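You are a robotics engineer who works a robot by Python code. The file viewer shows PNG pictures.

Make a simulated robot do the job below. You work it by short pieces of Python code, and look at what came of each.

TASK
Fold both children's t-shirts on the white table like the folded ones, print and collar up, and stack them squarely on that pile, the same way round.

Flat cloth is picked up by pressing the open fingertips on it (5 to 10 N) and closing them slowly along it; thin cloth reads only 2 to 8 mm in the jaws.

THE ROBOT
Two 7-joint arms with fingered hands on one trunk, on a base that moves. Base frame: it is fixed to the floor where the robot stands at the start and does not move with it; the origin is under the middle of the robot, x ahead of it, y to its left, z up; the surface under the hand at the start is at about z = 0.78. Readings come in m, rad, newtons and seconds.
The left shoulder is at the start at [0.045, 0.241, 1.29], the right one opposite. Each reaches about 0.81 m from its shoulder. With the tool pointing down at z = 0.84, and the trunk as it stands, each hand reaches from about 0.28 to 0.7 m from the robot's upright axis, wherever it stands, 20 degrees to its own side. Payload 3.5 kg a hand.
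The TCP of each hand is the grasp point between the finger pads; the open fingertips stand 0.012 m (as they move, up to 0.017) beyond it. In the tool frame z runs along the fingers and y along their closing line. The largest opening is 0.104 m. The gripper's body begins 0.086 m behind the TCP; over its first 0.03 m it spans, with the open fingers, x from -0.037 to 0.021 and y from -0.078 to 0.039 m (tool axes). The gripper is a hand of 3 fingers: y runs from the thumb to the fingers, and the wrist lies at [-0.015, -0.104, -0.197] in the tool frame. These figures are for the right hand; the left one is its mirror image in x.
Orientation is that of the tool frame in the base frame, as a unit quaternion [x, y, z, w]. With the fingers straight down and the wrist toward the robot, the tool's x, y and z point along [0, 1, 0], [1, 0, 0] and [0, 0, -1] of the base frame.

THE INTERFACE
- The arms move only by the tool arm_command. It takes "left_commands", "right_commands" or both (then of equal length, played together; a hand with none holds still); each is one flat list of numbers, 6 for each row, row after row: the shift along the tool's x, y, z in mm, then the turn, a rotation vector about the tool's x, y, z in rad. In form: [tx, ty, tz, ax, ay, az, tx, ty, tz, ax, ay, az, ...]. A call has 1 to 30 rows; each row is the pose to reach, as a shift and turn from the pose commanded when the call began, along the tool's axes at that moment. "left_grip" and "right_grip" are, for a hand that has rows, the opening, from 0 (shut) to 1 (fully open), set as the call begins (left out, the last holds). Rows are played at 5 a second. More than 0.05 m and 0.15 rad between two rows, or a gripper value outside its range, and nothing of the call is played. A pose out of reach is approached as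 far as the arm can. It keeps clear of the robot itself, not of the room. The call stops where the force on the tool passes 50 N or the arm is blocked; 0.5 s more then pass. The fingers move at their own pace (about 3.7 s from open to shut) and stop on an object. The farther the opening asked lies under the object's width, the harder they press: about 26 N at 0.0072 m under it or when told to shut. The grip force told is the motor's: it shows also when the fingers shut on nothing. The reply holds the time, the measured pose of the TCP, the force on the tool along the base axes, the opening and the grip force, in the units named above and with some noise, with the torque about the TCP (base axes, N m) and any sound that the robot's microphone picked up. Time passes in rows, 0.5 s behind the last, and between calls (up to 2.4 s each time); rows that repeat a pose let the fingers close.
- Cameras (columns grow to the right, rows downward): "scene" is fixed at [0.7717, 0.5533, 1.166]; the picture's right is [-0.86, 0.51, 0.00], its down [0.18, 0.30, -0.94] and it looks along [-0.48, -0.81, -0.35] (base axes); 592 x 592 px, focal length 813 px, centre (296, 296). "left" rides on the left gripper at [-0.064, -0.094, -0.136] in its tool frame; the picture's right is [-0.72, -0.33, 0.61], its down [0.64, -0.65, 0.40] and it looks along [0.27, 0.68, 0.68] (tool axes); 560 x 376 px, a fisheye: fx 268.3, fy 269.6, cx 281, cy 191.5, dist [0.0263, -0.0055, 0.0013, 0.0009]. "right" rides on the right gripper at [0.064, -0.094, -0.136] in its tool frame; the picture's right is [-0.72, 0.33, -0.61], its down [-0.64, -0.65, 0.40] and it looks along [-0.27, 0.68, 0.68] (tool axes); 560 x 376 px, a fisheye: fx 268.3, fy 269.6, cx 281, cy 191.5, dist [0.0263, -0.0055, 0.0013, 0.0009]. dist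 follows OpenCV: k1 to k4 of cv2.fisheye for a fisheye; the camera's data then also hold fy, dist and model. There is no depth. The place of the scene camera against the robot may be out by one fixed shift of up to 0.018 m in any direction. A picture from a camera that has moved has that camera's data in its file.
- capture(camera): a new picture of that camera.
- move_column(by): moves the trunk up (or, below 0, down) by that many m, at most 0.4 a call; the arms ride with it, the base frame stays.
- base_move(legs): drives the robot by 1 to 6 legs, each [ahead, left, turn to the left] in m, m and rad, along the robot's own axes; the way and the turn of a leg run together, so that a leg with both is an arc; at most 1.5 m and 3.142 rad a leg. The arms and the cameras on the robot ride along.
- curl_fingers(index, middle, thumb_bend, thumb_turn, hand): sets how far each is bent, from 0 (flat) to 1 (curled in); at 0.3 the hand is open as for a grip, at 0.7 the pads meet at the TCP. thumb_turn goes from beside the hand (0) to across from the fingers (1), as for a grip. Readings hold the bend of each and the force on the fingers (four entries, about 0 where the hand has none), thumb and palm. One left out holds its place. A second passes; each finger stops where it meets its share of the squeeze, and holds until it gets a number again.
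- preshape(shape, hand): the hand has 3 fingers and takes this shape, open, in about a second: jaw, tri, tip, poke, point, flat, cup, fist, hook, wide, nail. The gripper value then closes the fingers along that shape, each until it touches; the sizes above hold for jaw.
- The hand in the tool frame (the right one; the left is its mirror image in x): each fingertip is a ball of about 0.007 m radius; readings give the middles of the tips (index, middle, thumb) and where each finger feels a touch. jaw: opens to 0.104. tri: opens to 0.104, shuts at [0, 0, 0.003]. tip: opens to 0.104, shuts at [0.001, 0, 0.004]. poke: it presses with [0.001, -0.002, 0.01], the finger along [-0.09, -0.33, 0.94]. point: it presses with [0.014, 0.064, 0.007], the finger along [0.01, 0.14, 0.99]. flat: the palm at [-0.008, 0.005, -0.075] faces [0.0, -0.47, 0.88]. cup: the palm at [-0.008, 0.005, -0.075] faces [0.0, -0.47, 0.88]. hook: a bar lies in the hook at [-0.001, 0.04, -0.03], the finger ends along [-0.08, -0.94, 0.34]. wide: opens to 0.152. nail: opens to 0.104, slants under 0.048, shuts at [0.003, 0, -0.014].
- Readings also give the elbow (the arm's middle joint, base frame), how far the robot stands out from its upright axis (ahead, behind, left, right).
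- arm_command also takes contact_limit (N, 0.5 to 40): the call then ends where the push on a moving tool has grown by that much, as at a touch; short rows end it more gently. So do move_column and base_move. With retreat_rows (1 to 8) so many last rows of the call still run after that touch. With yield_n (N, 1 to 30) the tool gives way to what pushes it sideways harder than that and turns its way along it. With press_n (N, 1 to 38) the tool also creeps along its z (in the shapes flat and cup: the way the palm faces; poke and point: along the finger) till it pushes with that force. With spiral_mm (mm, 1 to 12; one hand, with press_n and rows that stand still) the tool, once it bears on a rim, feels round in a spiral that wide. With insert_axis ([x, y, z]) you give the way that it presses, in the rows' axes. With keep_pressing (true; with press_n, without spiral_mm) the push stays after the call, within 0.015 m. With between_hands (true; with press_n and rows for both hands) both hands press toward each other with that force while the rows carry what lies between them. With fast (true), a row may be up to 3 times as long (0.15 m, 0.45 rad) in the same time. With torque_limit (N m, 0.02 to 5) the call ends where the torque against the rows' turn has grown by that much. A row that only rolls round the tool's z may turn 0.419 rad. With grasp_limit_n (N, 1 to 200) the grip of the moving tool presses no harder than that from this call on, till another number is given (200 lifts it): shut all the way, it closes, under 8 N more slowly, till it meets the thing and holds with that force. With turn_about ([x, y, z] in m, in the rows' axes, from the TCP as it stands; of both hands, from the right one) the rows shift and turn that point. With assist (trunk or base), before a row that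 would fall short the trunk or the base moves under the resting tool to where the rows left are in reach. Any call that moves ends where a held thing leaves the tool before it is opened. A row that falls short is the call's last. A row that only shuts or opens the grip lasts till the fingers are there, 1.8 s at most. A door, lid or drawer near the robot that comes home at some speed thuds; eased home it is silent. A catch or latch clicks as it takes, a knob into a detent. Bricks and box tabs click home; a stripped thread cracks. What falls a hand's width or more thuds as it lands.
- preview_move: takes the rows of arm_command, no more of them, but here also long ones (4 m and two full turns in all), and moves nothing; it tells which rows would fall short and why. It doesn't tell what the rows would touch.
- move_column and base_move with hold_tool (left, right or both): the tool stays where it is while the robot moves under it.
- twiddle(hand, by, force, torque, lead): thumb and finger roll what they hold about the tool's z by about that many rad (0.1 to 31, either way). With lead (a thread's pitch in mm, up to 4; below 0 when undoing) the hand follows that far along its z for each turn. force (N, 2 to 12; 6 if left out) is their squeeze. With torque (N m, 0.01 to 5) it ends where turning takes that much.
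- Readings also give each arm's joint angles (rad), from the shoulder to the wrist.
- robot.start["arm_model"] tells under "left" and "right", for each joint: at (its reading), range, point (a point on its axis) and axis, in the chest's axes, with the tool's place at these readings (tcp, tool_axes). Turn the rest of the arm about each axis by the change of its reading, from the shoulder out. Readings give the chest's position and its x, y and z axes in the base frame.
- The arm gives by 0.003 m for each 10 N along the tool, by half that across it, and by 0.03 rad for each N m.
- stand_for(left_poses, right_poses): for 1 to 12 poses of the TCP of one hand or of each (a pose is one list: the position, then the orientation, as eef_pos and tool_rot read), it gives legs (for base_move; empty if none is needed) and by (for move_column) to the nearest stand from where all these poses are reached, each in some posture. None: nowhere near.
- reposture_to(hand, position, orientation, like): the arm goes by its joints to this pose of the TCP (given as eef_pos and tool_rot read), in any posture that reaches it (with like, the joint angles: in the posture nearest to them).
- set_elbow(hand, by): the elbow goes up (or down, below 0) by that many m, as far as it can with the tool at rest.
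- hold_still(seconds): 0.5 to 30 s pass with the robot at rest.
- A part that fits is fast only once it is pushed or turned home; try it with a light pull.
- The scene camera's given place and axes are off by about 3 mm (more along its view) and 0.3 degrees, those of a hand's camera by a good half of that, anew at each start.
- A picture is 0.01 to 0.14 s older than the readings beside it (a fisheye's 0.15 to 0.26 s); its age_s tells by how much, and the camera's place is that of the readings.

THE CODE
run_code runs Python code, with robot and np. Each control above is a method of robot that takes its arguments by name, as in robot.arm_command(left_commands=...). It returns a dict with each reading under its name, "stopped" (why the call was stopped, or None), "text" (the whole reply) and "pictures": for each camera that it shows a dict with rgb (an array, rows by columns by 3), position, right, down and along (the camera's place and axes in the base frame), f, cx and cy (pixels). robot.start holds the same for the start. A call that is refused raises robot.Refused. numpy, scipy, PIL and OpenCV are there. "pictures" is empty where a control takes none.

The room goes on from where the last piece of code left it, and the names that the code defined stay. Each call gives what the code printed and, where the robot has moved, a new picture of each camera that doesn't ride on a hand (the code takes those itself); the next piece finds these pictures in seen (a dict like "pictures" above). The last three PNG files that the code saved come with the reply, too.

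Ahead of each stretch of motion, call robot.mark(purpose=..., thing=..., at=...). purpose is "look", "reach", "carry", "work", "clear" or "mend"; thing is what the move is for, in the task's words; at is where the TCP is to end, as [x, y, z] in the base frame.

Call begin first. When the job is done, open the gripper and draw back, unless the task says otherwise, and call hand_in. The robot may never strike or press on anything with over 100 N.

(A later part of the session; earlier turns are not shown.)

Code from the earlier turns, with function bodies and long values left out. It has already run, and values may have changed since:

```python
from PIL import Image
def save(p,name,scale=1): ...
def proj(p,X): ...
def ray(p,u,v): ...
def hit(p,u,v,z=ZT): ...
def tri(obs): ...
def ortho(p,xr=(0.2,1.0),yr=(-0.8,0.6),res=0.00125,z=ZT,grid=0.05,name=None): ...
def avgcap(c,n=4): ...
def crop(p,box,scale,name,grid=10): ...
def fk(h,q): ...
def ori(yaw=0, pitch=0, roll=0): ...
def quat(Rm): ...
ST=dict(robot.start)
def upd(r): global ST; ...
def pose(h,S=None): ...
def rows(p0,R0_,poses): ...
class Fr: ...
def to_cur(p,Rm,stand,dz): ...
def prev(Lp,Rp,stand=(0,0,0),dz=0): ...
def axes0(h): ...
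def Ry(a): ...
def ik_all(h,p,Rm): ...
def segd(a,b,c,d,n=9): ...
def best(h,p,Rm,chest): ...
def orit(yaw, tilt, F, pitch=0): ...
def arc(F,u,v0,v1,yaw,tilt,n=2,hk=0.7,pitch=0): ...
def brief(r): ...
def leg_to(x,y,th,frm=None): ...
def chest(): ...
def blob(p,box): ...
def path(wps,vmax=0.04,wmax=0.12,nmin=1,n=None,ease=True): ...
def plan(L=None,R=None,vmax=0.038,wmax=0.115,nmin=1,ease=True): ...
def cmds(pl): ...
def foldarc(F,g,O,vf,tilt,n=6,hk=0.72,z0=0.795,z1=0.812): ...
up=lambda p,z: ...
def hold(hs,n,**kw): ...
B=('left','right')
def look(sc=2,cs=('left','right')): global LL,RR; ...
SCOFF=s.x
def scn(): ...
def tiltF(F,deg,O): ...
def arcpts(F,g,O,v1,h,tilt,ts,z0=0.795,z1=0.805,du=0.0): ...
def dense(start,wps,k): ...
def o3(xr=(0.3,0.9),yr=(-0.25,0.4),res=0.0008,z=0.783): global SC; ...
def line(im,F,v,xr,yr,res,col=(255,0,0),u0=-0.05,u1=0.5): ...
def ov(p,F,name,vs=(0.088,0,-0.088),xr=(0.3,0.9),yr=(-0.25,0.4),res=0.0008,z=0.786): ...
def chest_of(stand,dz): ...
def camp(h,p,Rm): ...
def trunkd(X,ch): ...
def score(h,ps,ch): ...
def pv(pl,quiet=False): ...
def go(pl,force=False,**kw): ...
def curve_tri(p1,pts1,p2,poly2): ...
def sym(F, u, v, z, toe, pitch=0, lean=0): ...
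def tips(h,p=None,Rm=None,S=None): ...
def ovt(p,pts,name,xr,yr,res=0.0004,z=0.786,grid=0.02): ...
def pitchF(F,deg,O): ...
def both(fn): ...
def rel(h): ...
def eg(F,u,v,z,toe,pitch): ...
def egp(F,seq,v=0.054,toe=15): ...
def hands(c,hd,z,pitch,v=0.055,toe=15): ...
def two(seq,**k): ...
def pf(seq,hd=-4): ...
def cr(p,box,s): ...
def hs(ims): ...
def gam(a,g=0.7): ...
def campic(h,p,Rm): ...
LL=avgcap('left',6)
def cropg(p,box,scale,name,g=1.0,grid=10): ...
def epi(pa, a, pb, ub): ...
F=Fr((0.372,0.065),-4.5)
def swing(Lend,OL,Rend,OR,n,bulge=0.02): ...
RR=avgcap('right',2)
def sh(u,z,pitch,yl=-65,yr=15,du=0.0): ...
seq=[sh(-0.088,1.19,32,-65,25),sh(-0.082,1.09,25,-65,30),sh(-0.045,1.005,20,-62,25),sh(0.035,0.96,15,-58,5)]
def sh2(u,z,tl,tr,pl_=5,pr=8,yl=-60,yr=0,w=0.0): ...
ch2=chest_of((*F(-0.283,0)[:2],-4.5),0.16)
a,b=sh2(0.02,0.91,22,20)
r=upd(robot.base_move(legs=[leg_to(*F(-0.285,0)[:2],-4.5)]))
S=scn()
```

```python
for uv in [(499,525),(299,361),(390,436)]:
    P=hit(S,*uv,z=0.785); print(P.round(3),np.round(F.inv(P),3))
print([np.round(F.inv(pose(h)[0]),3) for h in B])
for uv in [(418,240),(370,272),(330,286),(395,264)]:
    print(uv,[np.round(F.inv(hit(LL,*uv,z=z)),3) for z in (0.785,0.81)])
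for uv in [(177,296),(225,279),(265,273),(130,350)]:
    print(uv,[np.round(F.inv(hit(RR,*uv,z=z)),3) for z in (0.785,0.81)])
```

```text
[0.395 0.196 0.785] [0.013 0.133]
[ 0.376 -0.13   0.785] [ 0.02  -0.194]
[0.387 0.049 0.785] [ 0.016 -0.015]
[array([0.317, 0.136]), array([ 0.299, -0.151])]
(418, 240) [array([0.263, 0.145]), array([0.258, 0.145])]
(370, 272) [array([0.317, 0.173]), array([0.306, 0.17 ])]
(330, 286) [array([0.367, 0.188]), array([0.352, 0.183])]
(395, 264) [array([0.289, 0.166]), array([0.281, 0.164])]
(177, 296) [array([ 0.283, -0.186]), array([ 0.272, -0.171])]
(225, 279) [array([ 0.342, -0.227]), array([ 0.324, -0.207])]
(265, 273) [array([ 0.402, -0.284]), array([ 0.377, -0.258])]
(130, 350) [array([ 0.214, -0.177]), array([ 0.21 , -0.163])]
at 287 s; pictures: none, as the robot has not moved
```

```python
def lr(uL,vL,uR,vR,z,tl,tr,pl_=5,pr=8,yl=-60,yr=0):
    return (F(uL,vL,z),tiltF(F,tl,ori(yl,pl_))),(F(uR,vR,z),tiltF(F,-tr,ori(yr,pr)))
seq=[lr(0.352,0.132,0.333,-0.151,0.875,22,20,pr=3),lr(0.388,0.130,0.368,-0.152,0.84,20,18,pr=-4),lr(0.408,0.130,0.388,-0.153,0.817,16,15,pr=-10)]
go(plan(L=[s[0] for s in seq],R=[s[1] for s in seq],vmax=0.02,wmax=0.1))
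look(); S=scn(); save(S,'s.png',2)
```

```text
t 289.8 stopped: None
  L [0.789 0.162 0.817] F [0.1, -1.6, 0.5] w 0.0 g 26.3 ff [0.0, 0.0, 0.0, 0.0, 0.1, 0.1] q [ 1.29  0.19 -0.76  0.84  0.91 -1.21 -0.65] el [0.481, 0.331, 1.01]
  R [ 0.746 -0.118  0.817] F [0.0, 1.3, -0.3] w 0.0029 g 25.7 ff [0.0, 0.0, 0.0, 0.0, 0.0, 0.0] q [ 1.59  0.24 -1.62  1.    0.97 -1.23  0.76] el [0.452, -0.23, 1.076]
  base [0.0979, 0.0871, -0.084] chest [0.1625, 0.0796, 1.133] [0.9775, -0.0849, -0.1933]
at 290 s; pictures: scene, l.png, r.png, s.png
```

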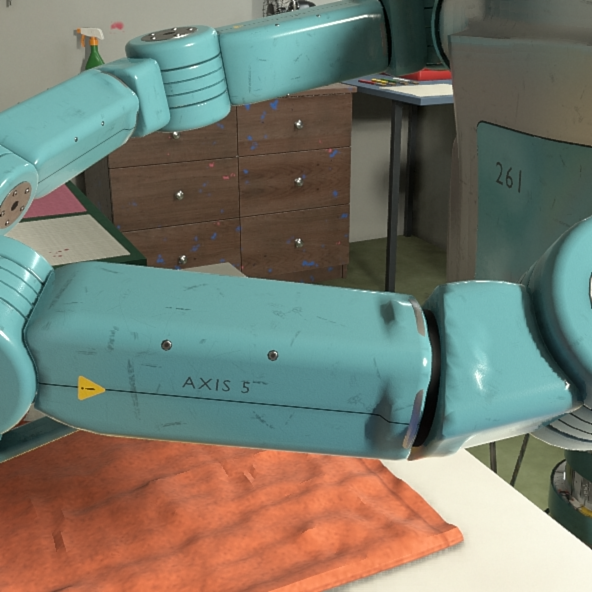

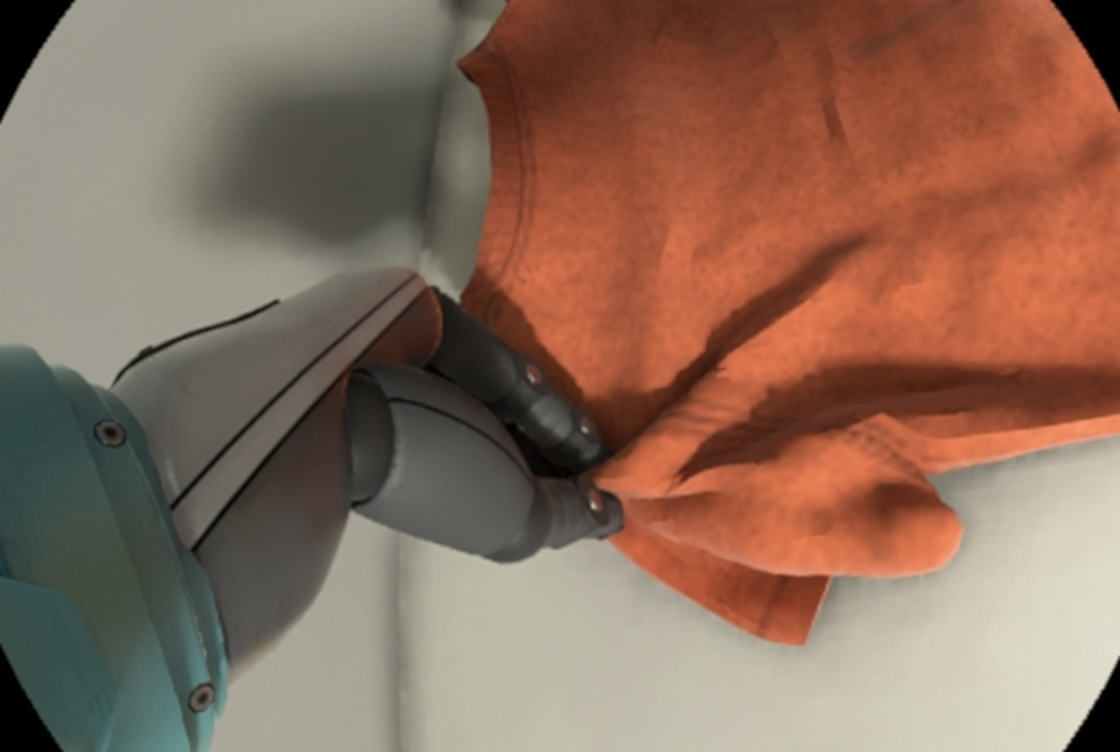

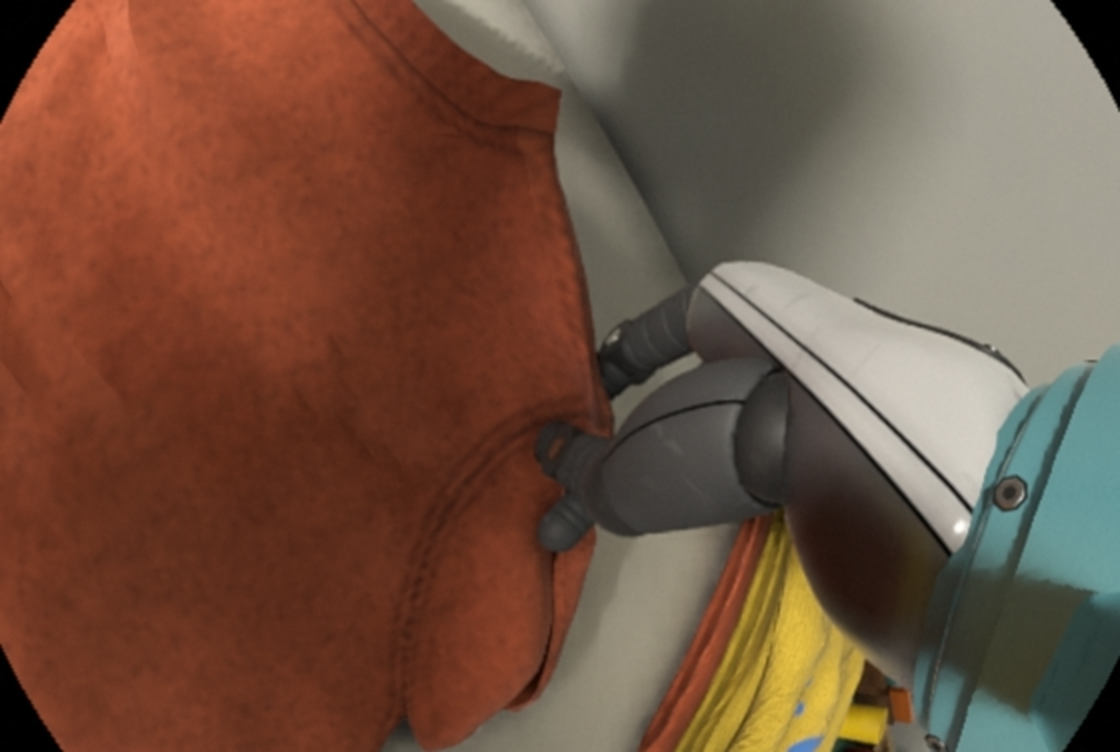

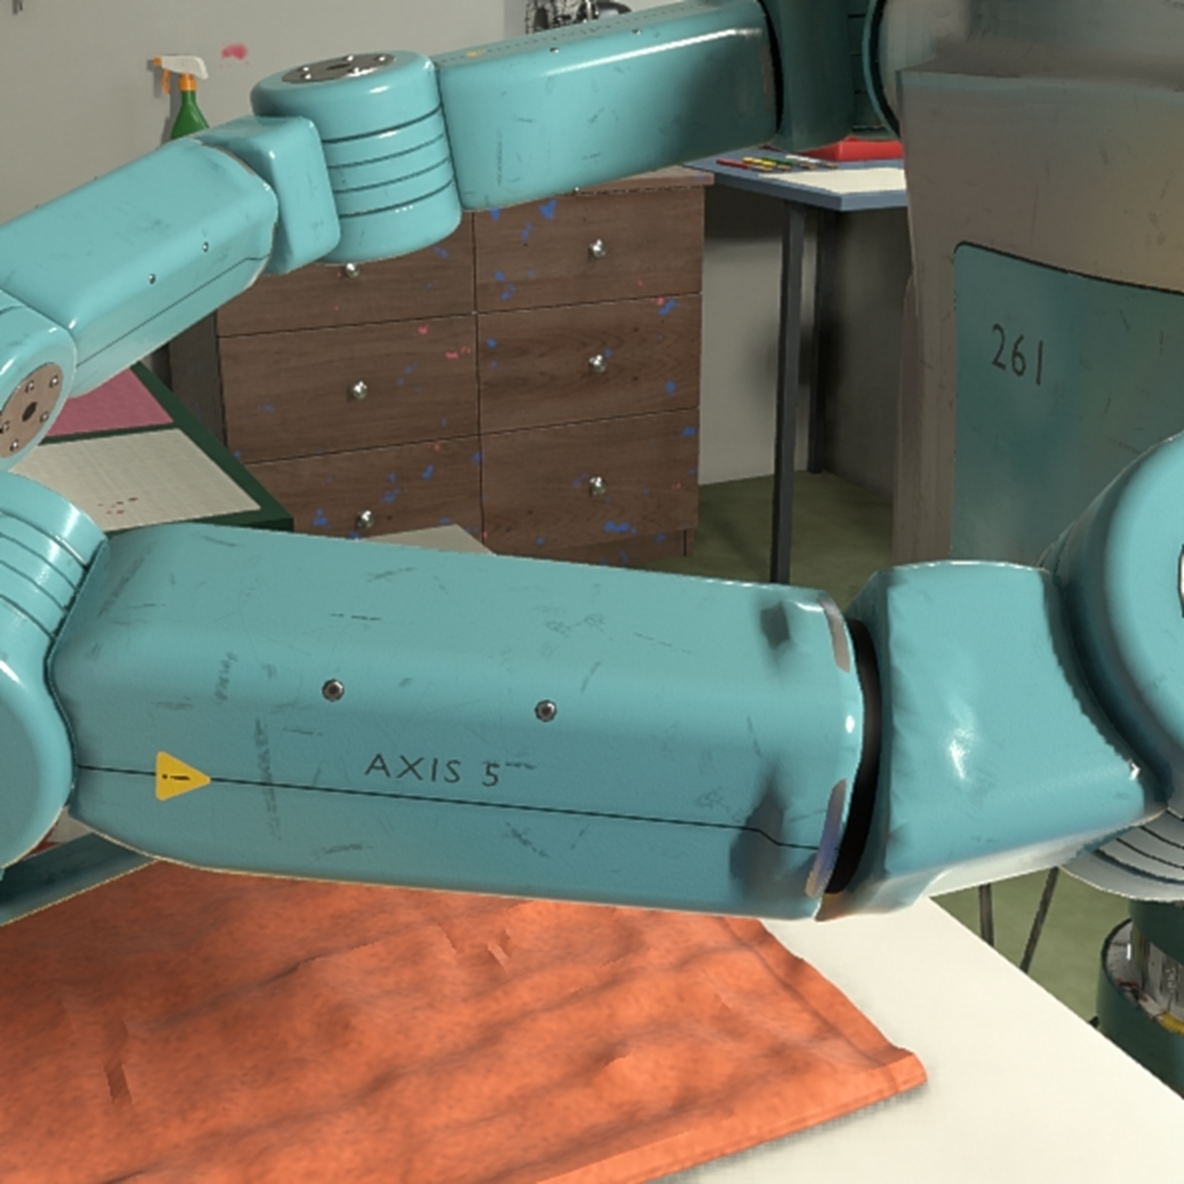

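```python
robot.mark(purpose='clear',thing='orange t-shirt',at=[0.62,0.22,0.98])
pl0,Rl0=pose('left'); p0,R0=pose('right')
Lw=[(pl0+[0,0.002,-0.003],Rl0),(pl0+[0,0.008,-0.002],Rl0),(pl0+[-0.002,0.016,0.025],Rl0),(np.array([0.74,0.20,0.92]),ori(-52,0)),(np.array([0.67,0.22,0.98]),ori(-42,0)),(np.array([0.63,0.23,1.0]),ori(-35,0))]
Rw=[(p0+[0.004,0,-0.002],R0),(p0+[0.014,0,-0.002],R0),(p0+[0.026,0,0.025],R0),(np.array([0.72,-0.13,0.92]),ori(15,-3)),(np.array([0.63,-0.14,0.98]),ori(35,0)),(np.array([0.57,-0.14,1.0]),ori(45,0))]
go({'left':dense((pl0,Rl0),Lw,3),'right':dense((p0,R0),Rw,3)},left_grip=0.42,right_grip=0.5)
look(cs=()); S=scn()
ortho(LL,xr=(0.33,0.9),yr=(-0.3,0.36),res=0.0007,z=0.787,name='a.png')
ortho(RR,xr=(0.33,0.9),yr=(-0.3,0.36),res=0.0007,z=0.787,name='b.png')
ortho(S,xr=(0.33,0.9),yr=(-0.3,0.36),res=0.0007,z=0.787,name='c.png')
```

```text
t 293.8 stopped: None
  L [0.63 0.23 1.  ] F [0.3, -0.3, 0.0] w 0.0439 g 0.1 ff [0.1, 0.0, 0.0, 0.1, 0.1, 0.0] q [ 1.15  0.65 -0.49  2.03  1.04 -1.75  0.35] el [0.435, 0.47, 1.007]
  R [ 0.57  -0.14   1.001] F [0.4, 1.2, -0.4] w 0.0517 g 0.0 ff [0.0, 0.0, 0.0, 0.1, 0.0, 0.0] q [ 1.74  1.03 -1.3   2.02  1.59 -1.16  0.14] el [0.319, -0.421, 1.131]
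  base [0.0979, 0.0872, -0.084] chest [0.1629, 0.0797, 1.1326] [0.9773, -0.0849, -0.1939]
at 294 s; pictures: scene, a.png, b.png, c.png
```

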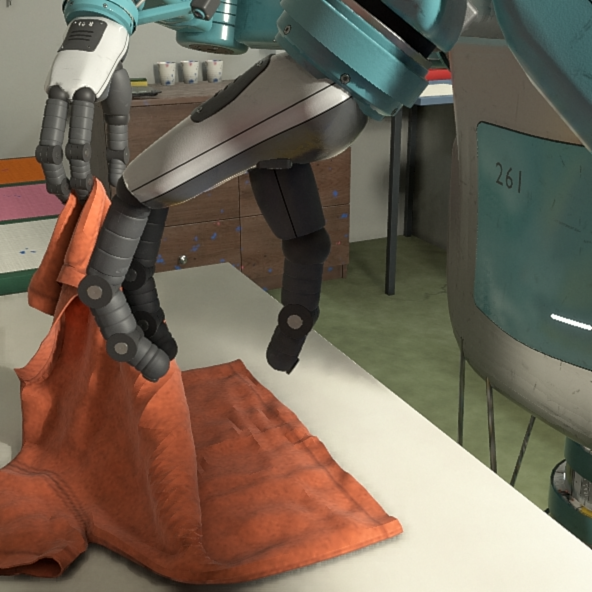

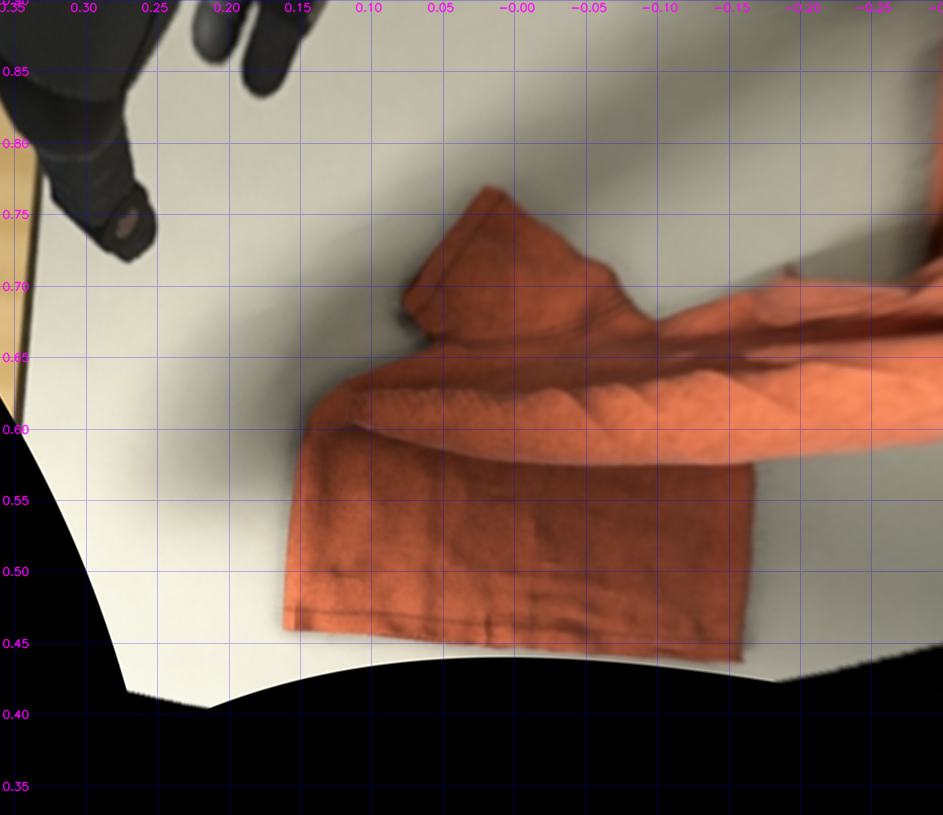

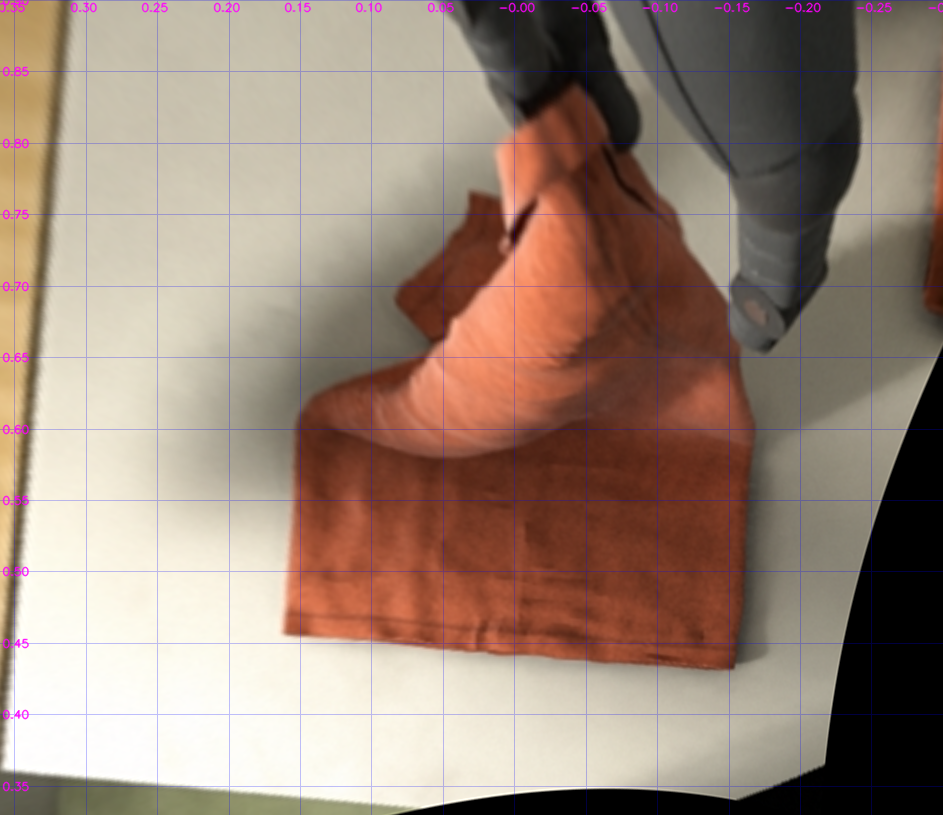

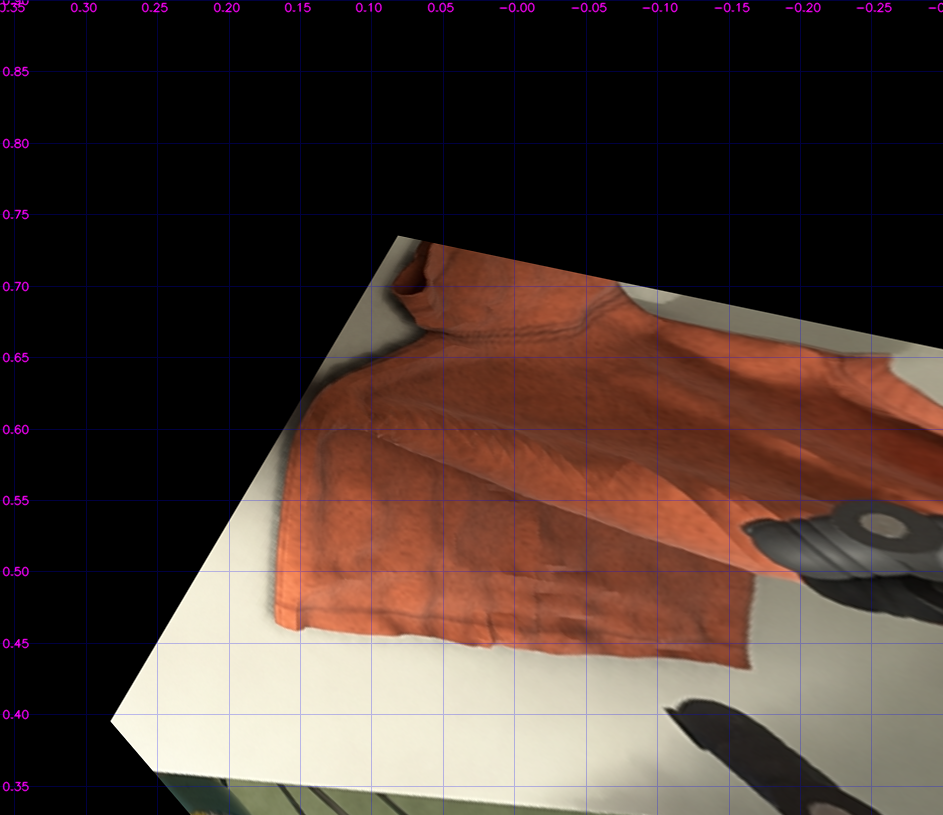

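```python
cropg(S,(10,120,160,330),5,'a.png',g=0.6,grid=10)
cropg(RR,(180,110,400,376),4,'b.png',g=0.6,grid=20)
save(LL,'l.png',2)
print(ST['right_fingertips'],ST['right_bend'],ST['right_finger forces'])
```

```text
[[0.0063, 0.0328, 0.004], [-0.0125, 0.0331, 0.0047], [-0.0003, -0.0342, 0.0028]] [0.5, 0.5, 0.51, 1.0] [0.0, 0.0, 0.0, 0.1, 0.0, 0.0]
at 294 s; pictures: a.png, b.png, l.png
```

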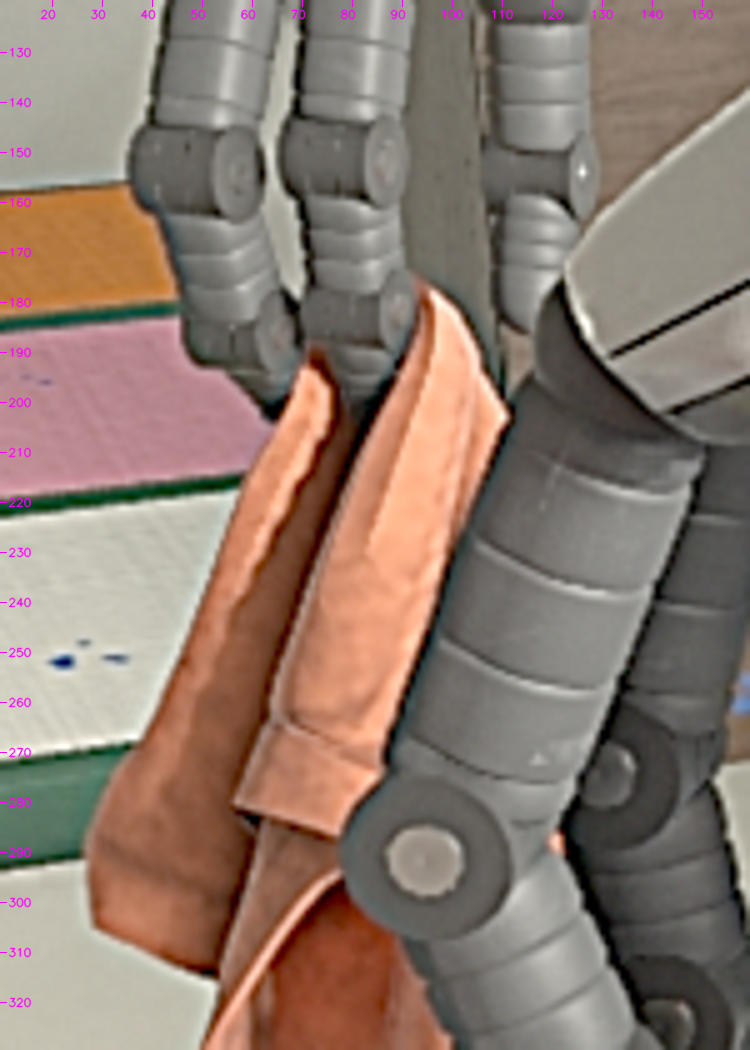

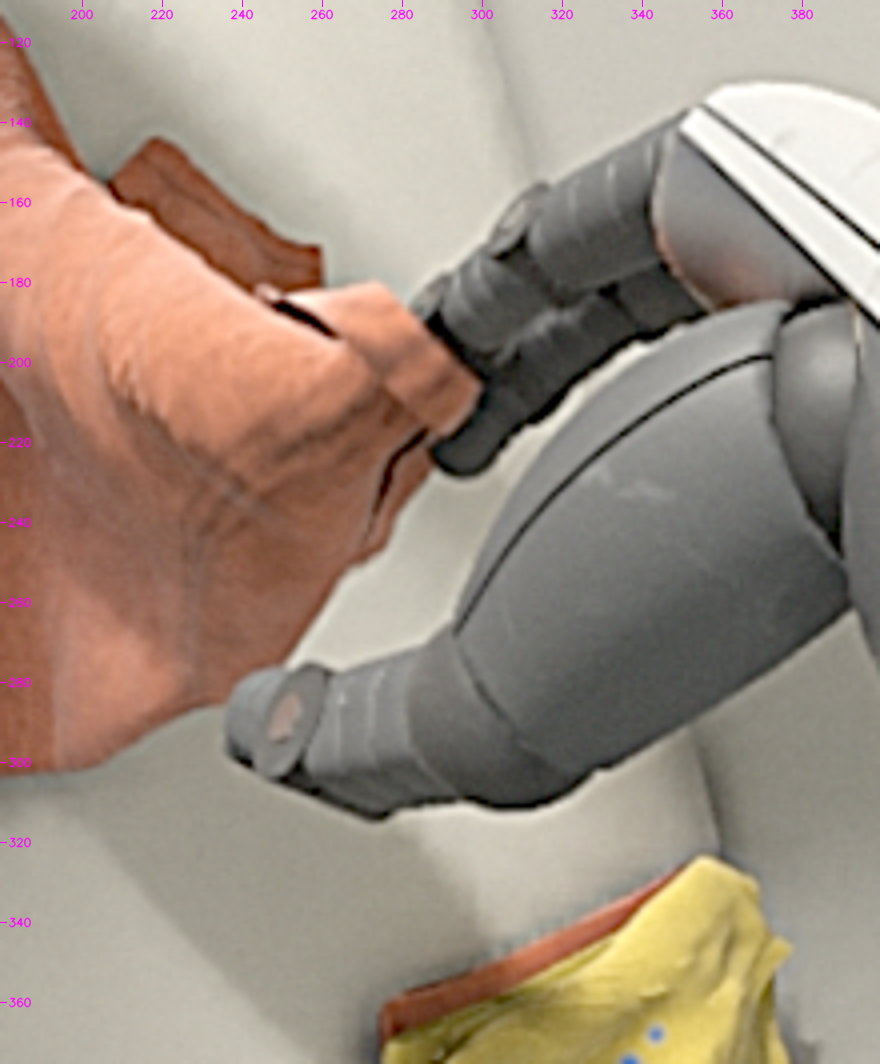

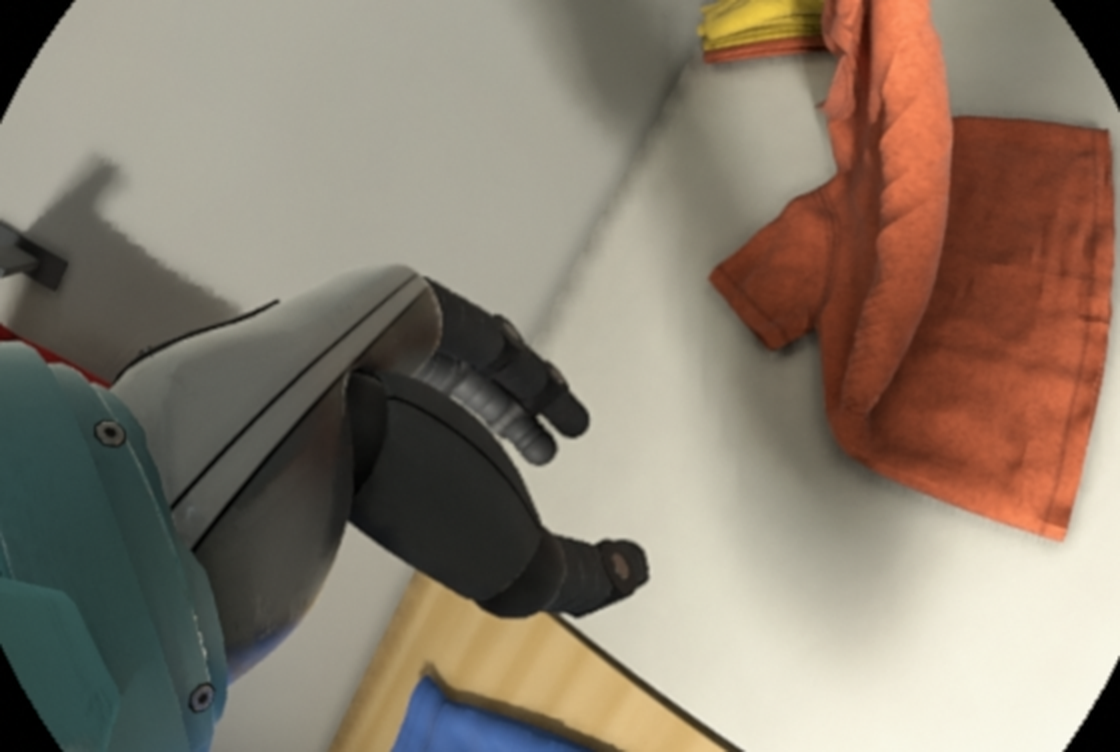

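```python
ch=chest()
for y in (-60,-70,-80,-90):
    print(y,[round(float(score('left',[(np.array(P),ori(y,0))],ch)),2) for P in [(0.48,0.0,0.80),(0.44,0.02,0.80),(0.41,0.03,0.80)]])
print(hit(LL,531,270,0.785),hit(LL,553,65,0.785),hit(S,402,531,0.785),hit(S,241,360,0.785))
```

```text
-60 [0.45, 0.15, -0.15]
-70 [0.5, 0.24, -0.05]
-80 [0.55, 0.37, 0.1]
-90 [0.61, 0.43, 0.27]
[0.459 0.161 0.785] [ 0.438 -0.16   0.785] [0.463 0.165 0.785] [ 0.43  -0.164  0.785]
at 294 s; pictures: none, as the robot has not moved
```

```python
robot.mark(purpose='mend',thing='orange t-shirt, slide the hem back',at=[0.413,0.032,0.797])
O=ori(-92,0)
go(plan(L=[(np.array([0.53,0.08,0.90]),ori(-75,0)),(np.array([0.484,0.002,0.83]),O),(np.array([0.482,-0.003,0.80]),O)],vmax=0.035),left_grip=0.9)
hold(['left'],2,press_n=3)
p=pose('left')[0]
go(plan(L=[(np.array([0.413,0.032,p[2]]),O)],vmax=0.014),press_n=3)
S=scn(); save(S,'s.png',2); RR=avgcap('right',2); ortho(RR,xr=(0.33,0.9),yr=(-0.3,0.36),res=0.0007,z=0.787,name='b.png');
```

```text
t 297.1 stopped: None
  L [ 0.48  -0.003  0.8  ] F [0.3, -0.3, 0.5] w 0.0952 g 0.1 ff [0.0, 0.0, 0.1, 0.0, 0.1, 0.1] q [ 0.89  0.25 -1.03  1.87  0.97 -1.35 -0.29] el [0.41, 0.35, 0.91]
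  R [ 0.57  -0.14   1.001] F [0.3, 0.8, 0.4] w 0.0519 g 0.1 ff [0.0, 0.0, 0.1, 0.0, 0.1, 0.0] q [ 1.74  1.03 -1.3   2.02  1.59 -1.16  0.14] el [0.319, -0.42, 1.131]
  base [0.0979, 0.0872, -0.084] chest [0.1627, 0.0796, 1.1327] [0.9774, -0.0849, -0.1937]
t 298.0 stopped: None
  L [ 0.48  -0.003  0.798] F [0.9, -0.3, 0.3] w 0.0952 g 0.1 ff [0.1, 0.1, 0.0, 0.0, 0.0, 0.1] q [ 0.89  0.25 -1.03  1.87  0.97 -1.35 -0.3 ] el [0.409, 0.35, 0.909]
  R [ 0.57  -0.14   1.001] F [0.8, 1.0, 0.1] w 0.0515 g 0.0 ff [0.1, 0.1, 0.0, 0.1, 0.0, 0.0] q [ 1.74  1.03 -1.3   2.02  1.59 -1.16  0.14] el [0.319, -0.421, 1.131]
  base [0.0979, 0.0871, -0.084] chest [0.1627, 0.0796, 1.1327] [0.9774, -0.0849, -0.1937]
t 300.0 stopped: None
  L [0.413 0.032 0.794] F [1.8, -1.1, 3.3] w 0.0932 g 0.0 ff [0.1, 0.1, 0.0, 0.1, 0.1, 0.1] q [ 0.75  0.38 -1.07  2.17  0.86 -1.37 -0.16] el [0.375, 0.393, 0.891]
  R [ 0.57  -0.14   1.001] F [0.5, 0.8, -0.1] w 0.0515 g 0.2 ff [0.0, 0.1, 0.0, 0.0, 0.1, 0.0] q [ 1.74  1.03 -1.3   2.02  1.59 -1.16  0.14] el [0.319, -0.421, 1.131]
  base [0.0979, 0.0871, -0.084] chest [0.1626, 0.0796, 1.1327] [0.9774, -0.0849, -0.1936]
at 301 s; pictures: scene, s.png, b.png
```

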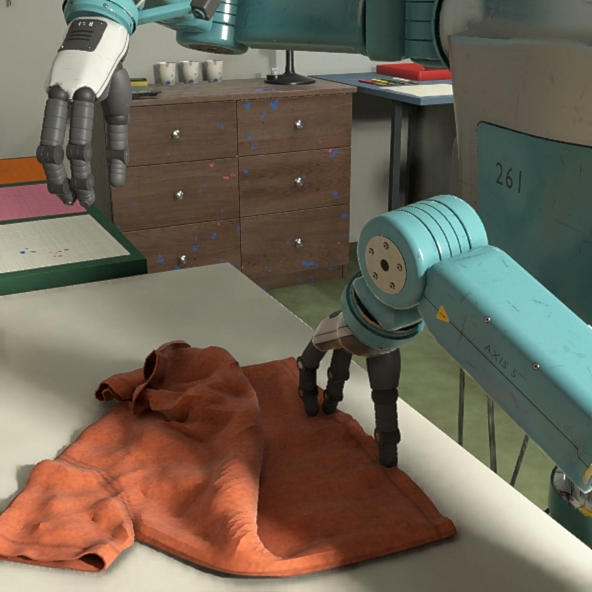

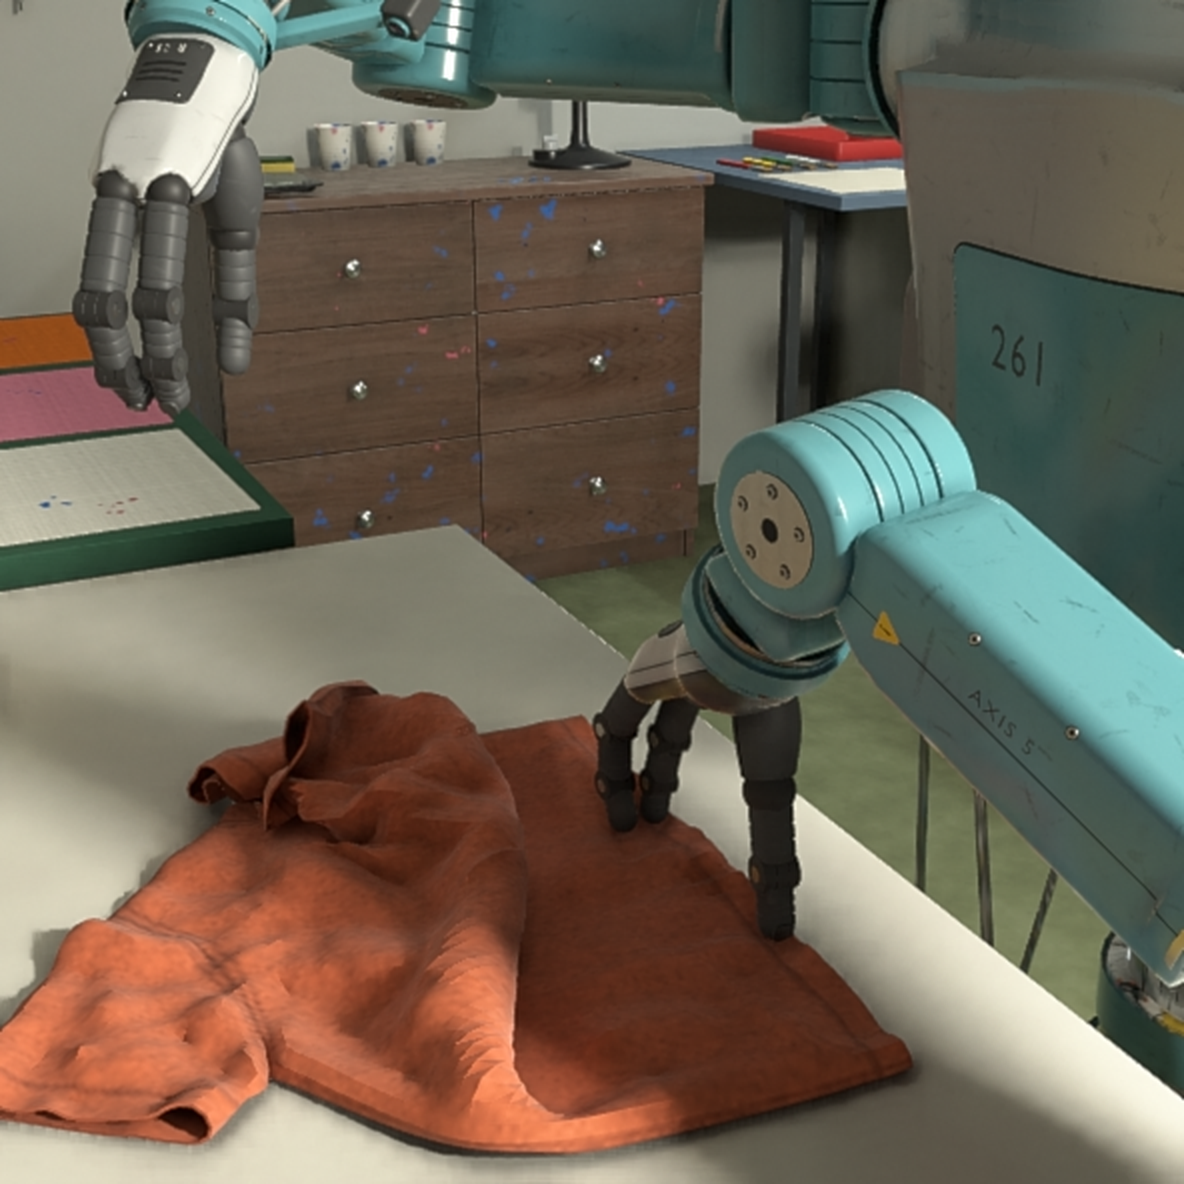

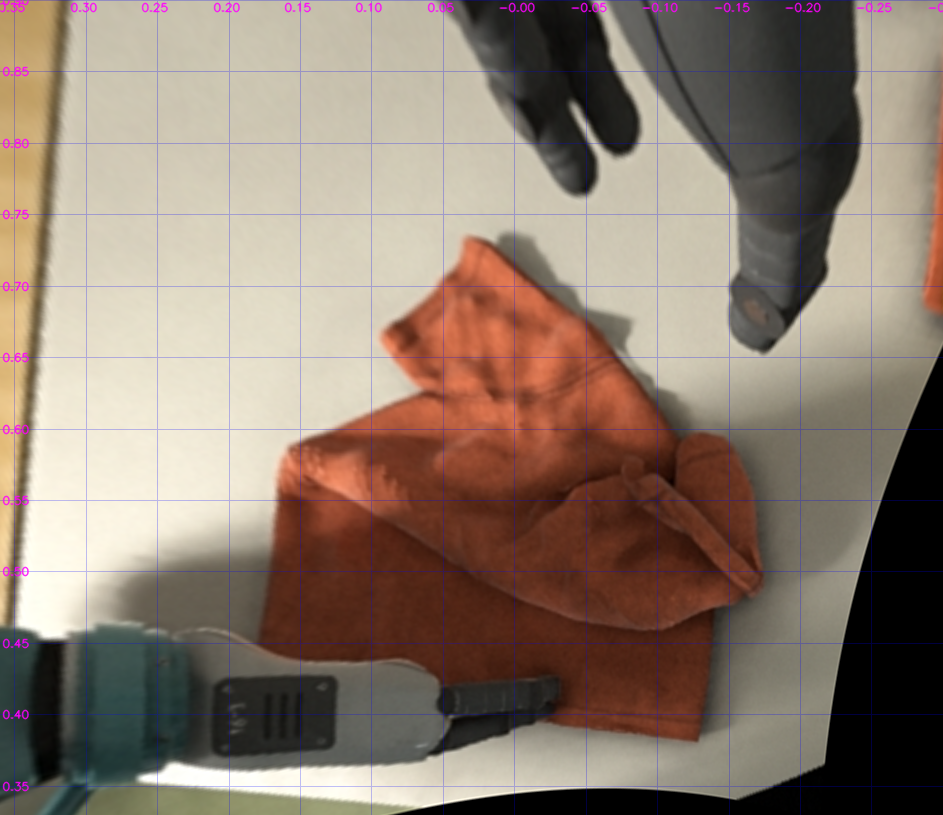

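```python
S=avgcap('scene',6); S['position']=S['position']+SCOFF; RR=avgcap('right',6); LL=avgcap('left',4)
cropg(S,(70,320,280,470),6,'a.png',g=0.55,grid=10)
cropg(RR,(60,180,230,330),7,'b.png',g=0.55,grid=10)
Image.fromarray(gam(np.array(Image.fromarray(LL['rgb']).resize((1120,752),Image.BICUBIC)),0.7)).save('l.png')
```

```text
at 301 s; pictures: a.png, b.png, l.png
```

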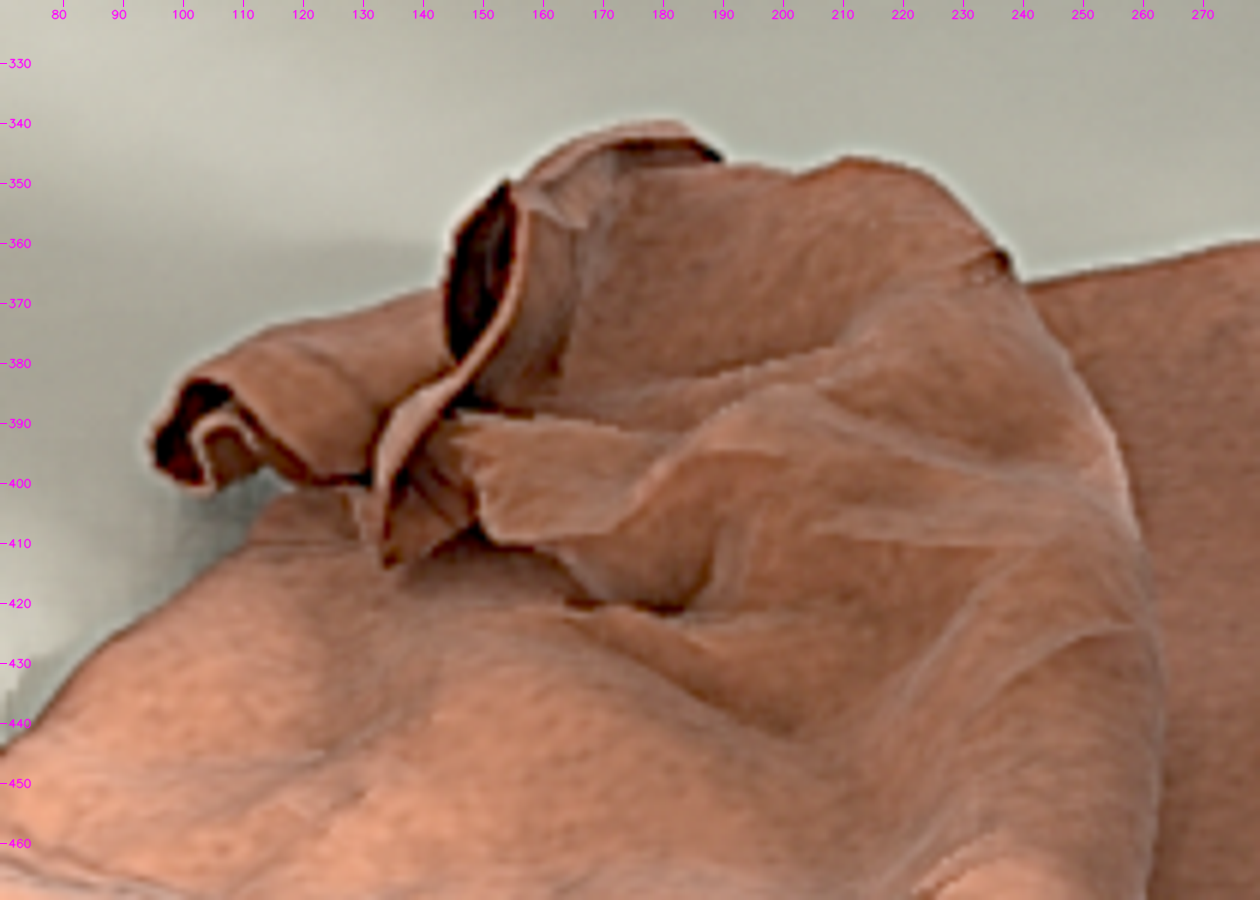

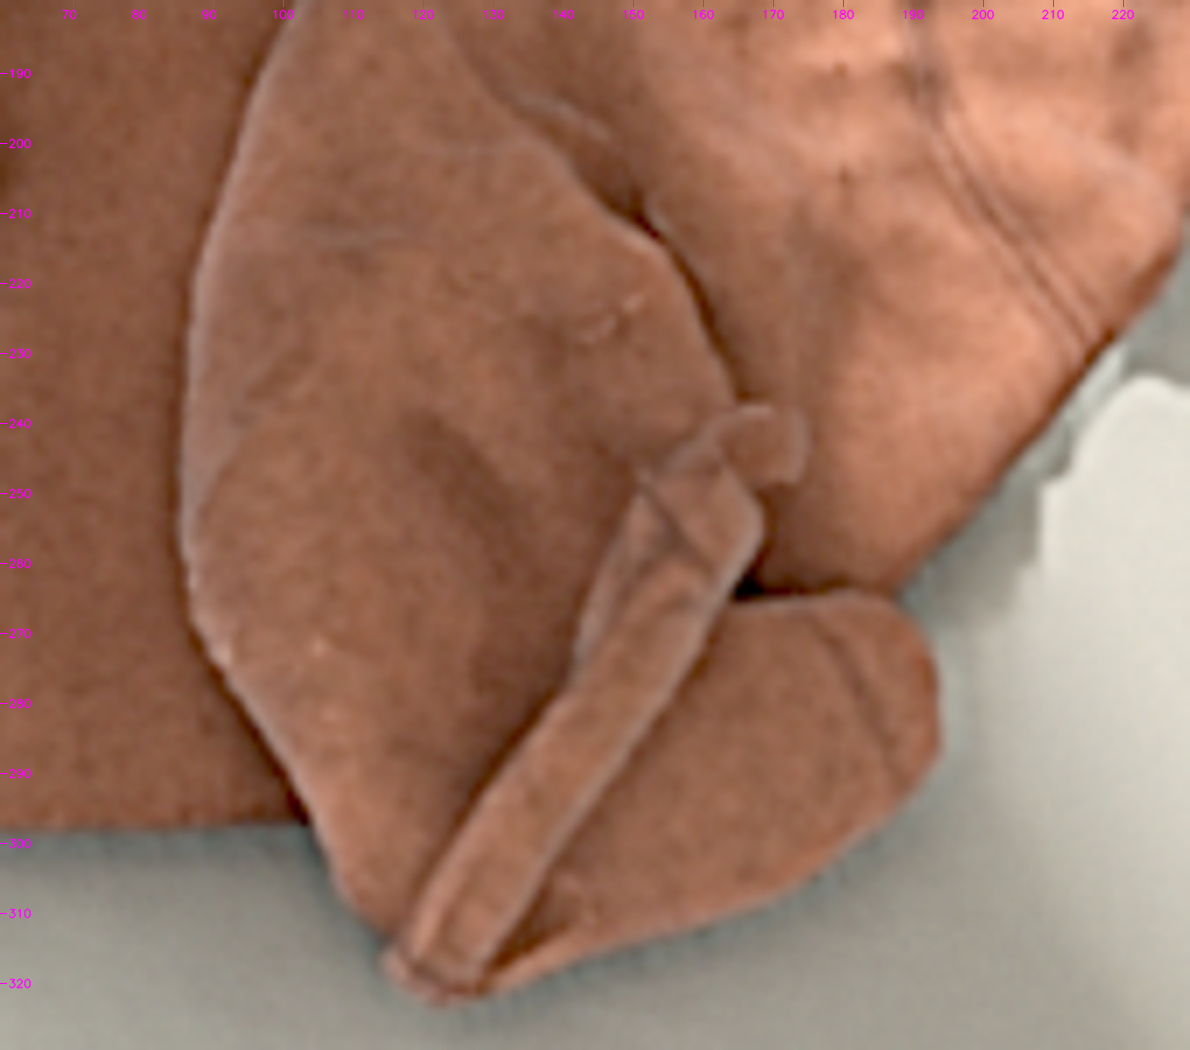

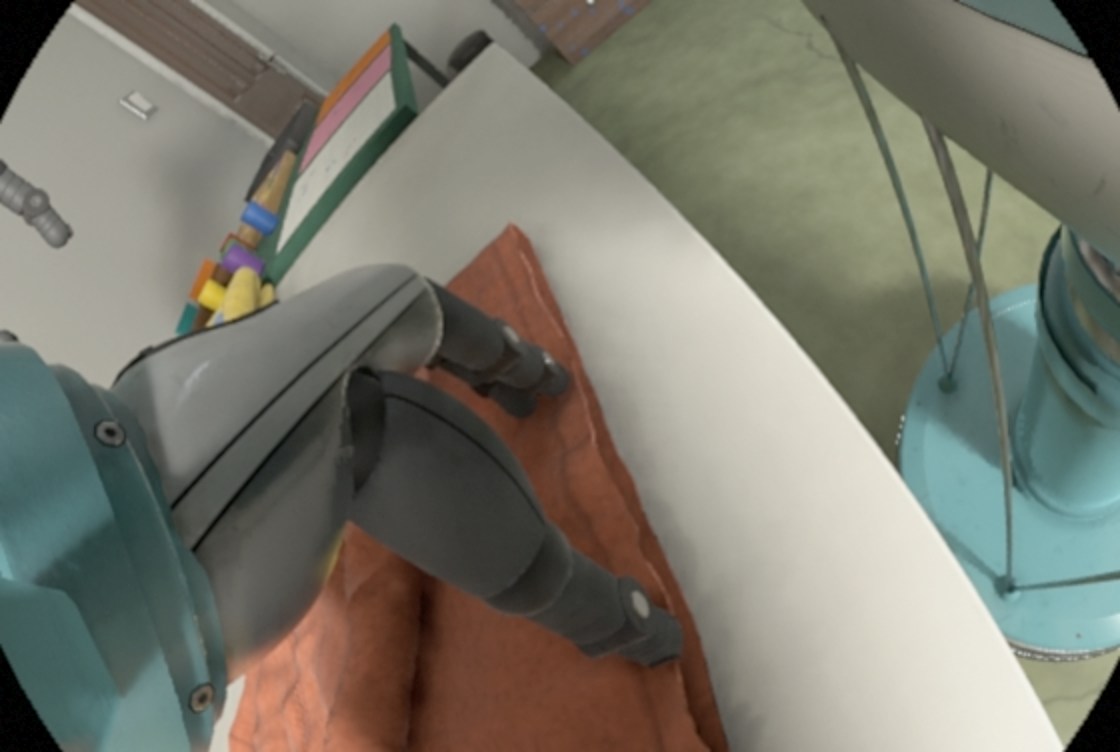

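```python
for nm,a,b in [('cuff top',(104,382),(192,275)),('cuff right',(95,394),(194,286)),('cuff left',(119,399),(185,264)),('stitch',(122,376),(183,277)),('shoulder',(183,341),(122,318)),('collar',(155,351),(165,252))]:
    print(nm,tri([(S,)+a,(RR,)+b]))
print(hit(S,456,533,0.785),hit(S,293,358,0.785))
ch=chest()
for P,y in [((0.57,-0.14,0.81),100),((0.57,-0.14,0.81),85),((0.68,-0.2,0.81),-30),((0.68,-0.2,0.81),-10)]: print(P,y,score('right',[(np.array(P),ori(y,0))],ch))
print(score('left',[(np.array([0.397,0.06,0.794]),ori(-92,0))],ch))
```

```text
cuff top (array([ 0.589, -0.134,  0.812]), [np.float64(0.0025666746377926136), np.float64(0.0025666746377927554)])
cuff right (array([ 0.594, -0.147,  0.794]), [np.float64(0.00270436599454581), np.float64(0.0027043659945457403)])
cuff left (array([ 0.584, -0.116,  0.801]), [np.float64(0.0003821891874601952), np.float64(0.000382189187460111)])
stitch (array([ 0.573, -0.133,  0.815]), [np.float64(0.0003292994106979954), np.float64(0.00032929941069796627)])
shoulder (array([ 0.491, -0.168,  0.82 ]), [np.float64(0.0031267724941040514), np.float64(0.0031267724941040236)])
collar (array([ 0.547, -0.106,  0.846]), [np.float64(0.000730970810956504), np.float64(0.0007309708109564863)])
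[0.43  0.187 0.785] [ 0.378 -0.14   0.785]
(0.57, -0.14, 0.81) 100 0.8350489378411123
(0.57, -0.14, 0.81) 85 0.8839009997106342
(0.68, -0.2, 0.81) -30 0.7410221047217953
(0.68, -0.2, 0.81) -10 0.8427287627885964
0.23781358195736813
at 301 s; pictures: none, as the robot has not moved
```

```python
robot.mark(purpose='mend',thing='orange t-shirt, right cuff',at=[0.577,-0.138,0.809])
O=ori(100,0)
go(plan(R=[(np.array([0.577,-0.138,0.87]),ori(95,0)),(np.array([0.577,-0.138,0.84]),O)],vmax=0.035),right_grip=0.42)
S=scn(); RR=avgcap('right',3); cropg(S,(20,280,230,450),5,'a.png',g=0.55,grid=10); save(RR,'r.png',2)
print(tips('right'),proj(S,tips('right',np.array([0.577,-0.138,0.809]),O)),proj(RR,tips('right',np.array([0.577,-0.138,0.809]),O))*2)
```

```text
t 303.1 stopped: None
  L [0.412 0.032 0.794] F [0.9, -0.1, 3.9] w 0.0945 g 0.0 ff [0.1, 0.0, 0.0, 0.0, 0.1, 0.0] q [ 0.75  0.38 -1.07  2.17  0.86 -1.37 -0.16] el [0.375, 0.393, 0.891]
  R [ 0.577 -0.139  0.84 ] F [0.1, 0.4, -0.1] w 0.0439 g 0.1 ff [0.0, 0.0, 0.0, 0.0, 0.0, 0.0] q [ 1.42  0.78 -1.34  1.49  1.93 -1.29 -1.24] el [0.366, -0.373, 1.056]
  base [0.0979, 0.0871, -0.084] chest [0.1623, 0.0796, 1.1331] [0.9775, -0.0849, -0.193]
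[[ 0.565 -0.111  0.836]
 [ 0.582 -0.108  0.836]
 [ 0.581 -0.169  0.837]] [[138.049 392.589]
 [122.006 397.723]
 [102.678 372.572]] [[507.589 447.071]
 [539.547 471.667]
 [454.573 578.988]]
at 303 s; pictures: scene, a.png, r.png
```

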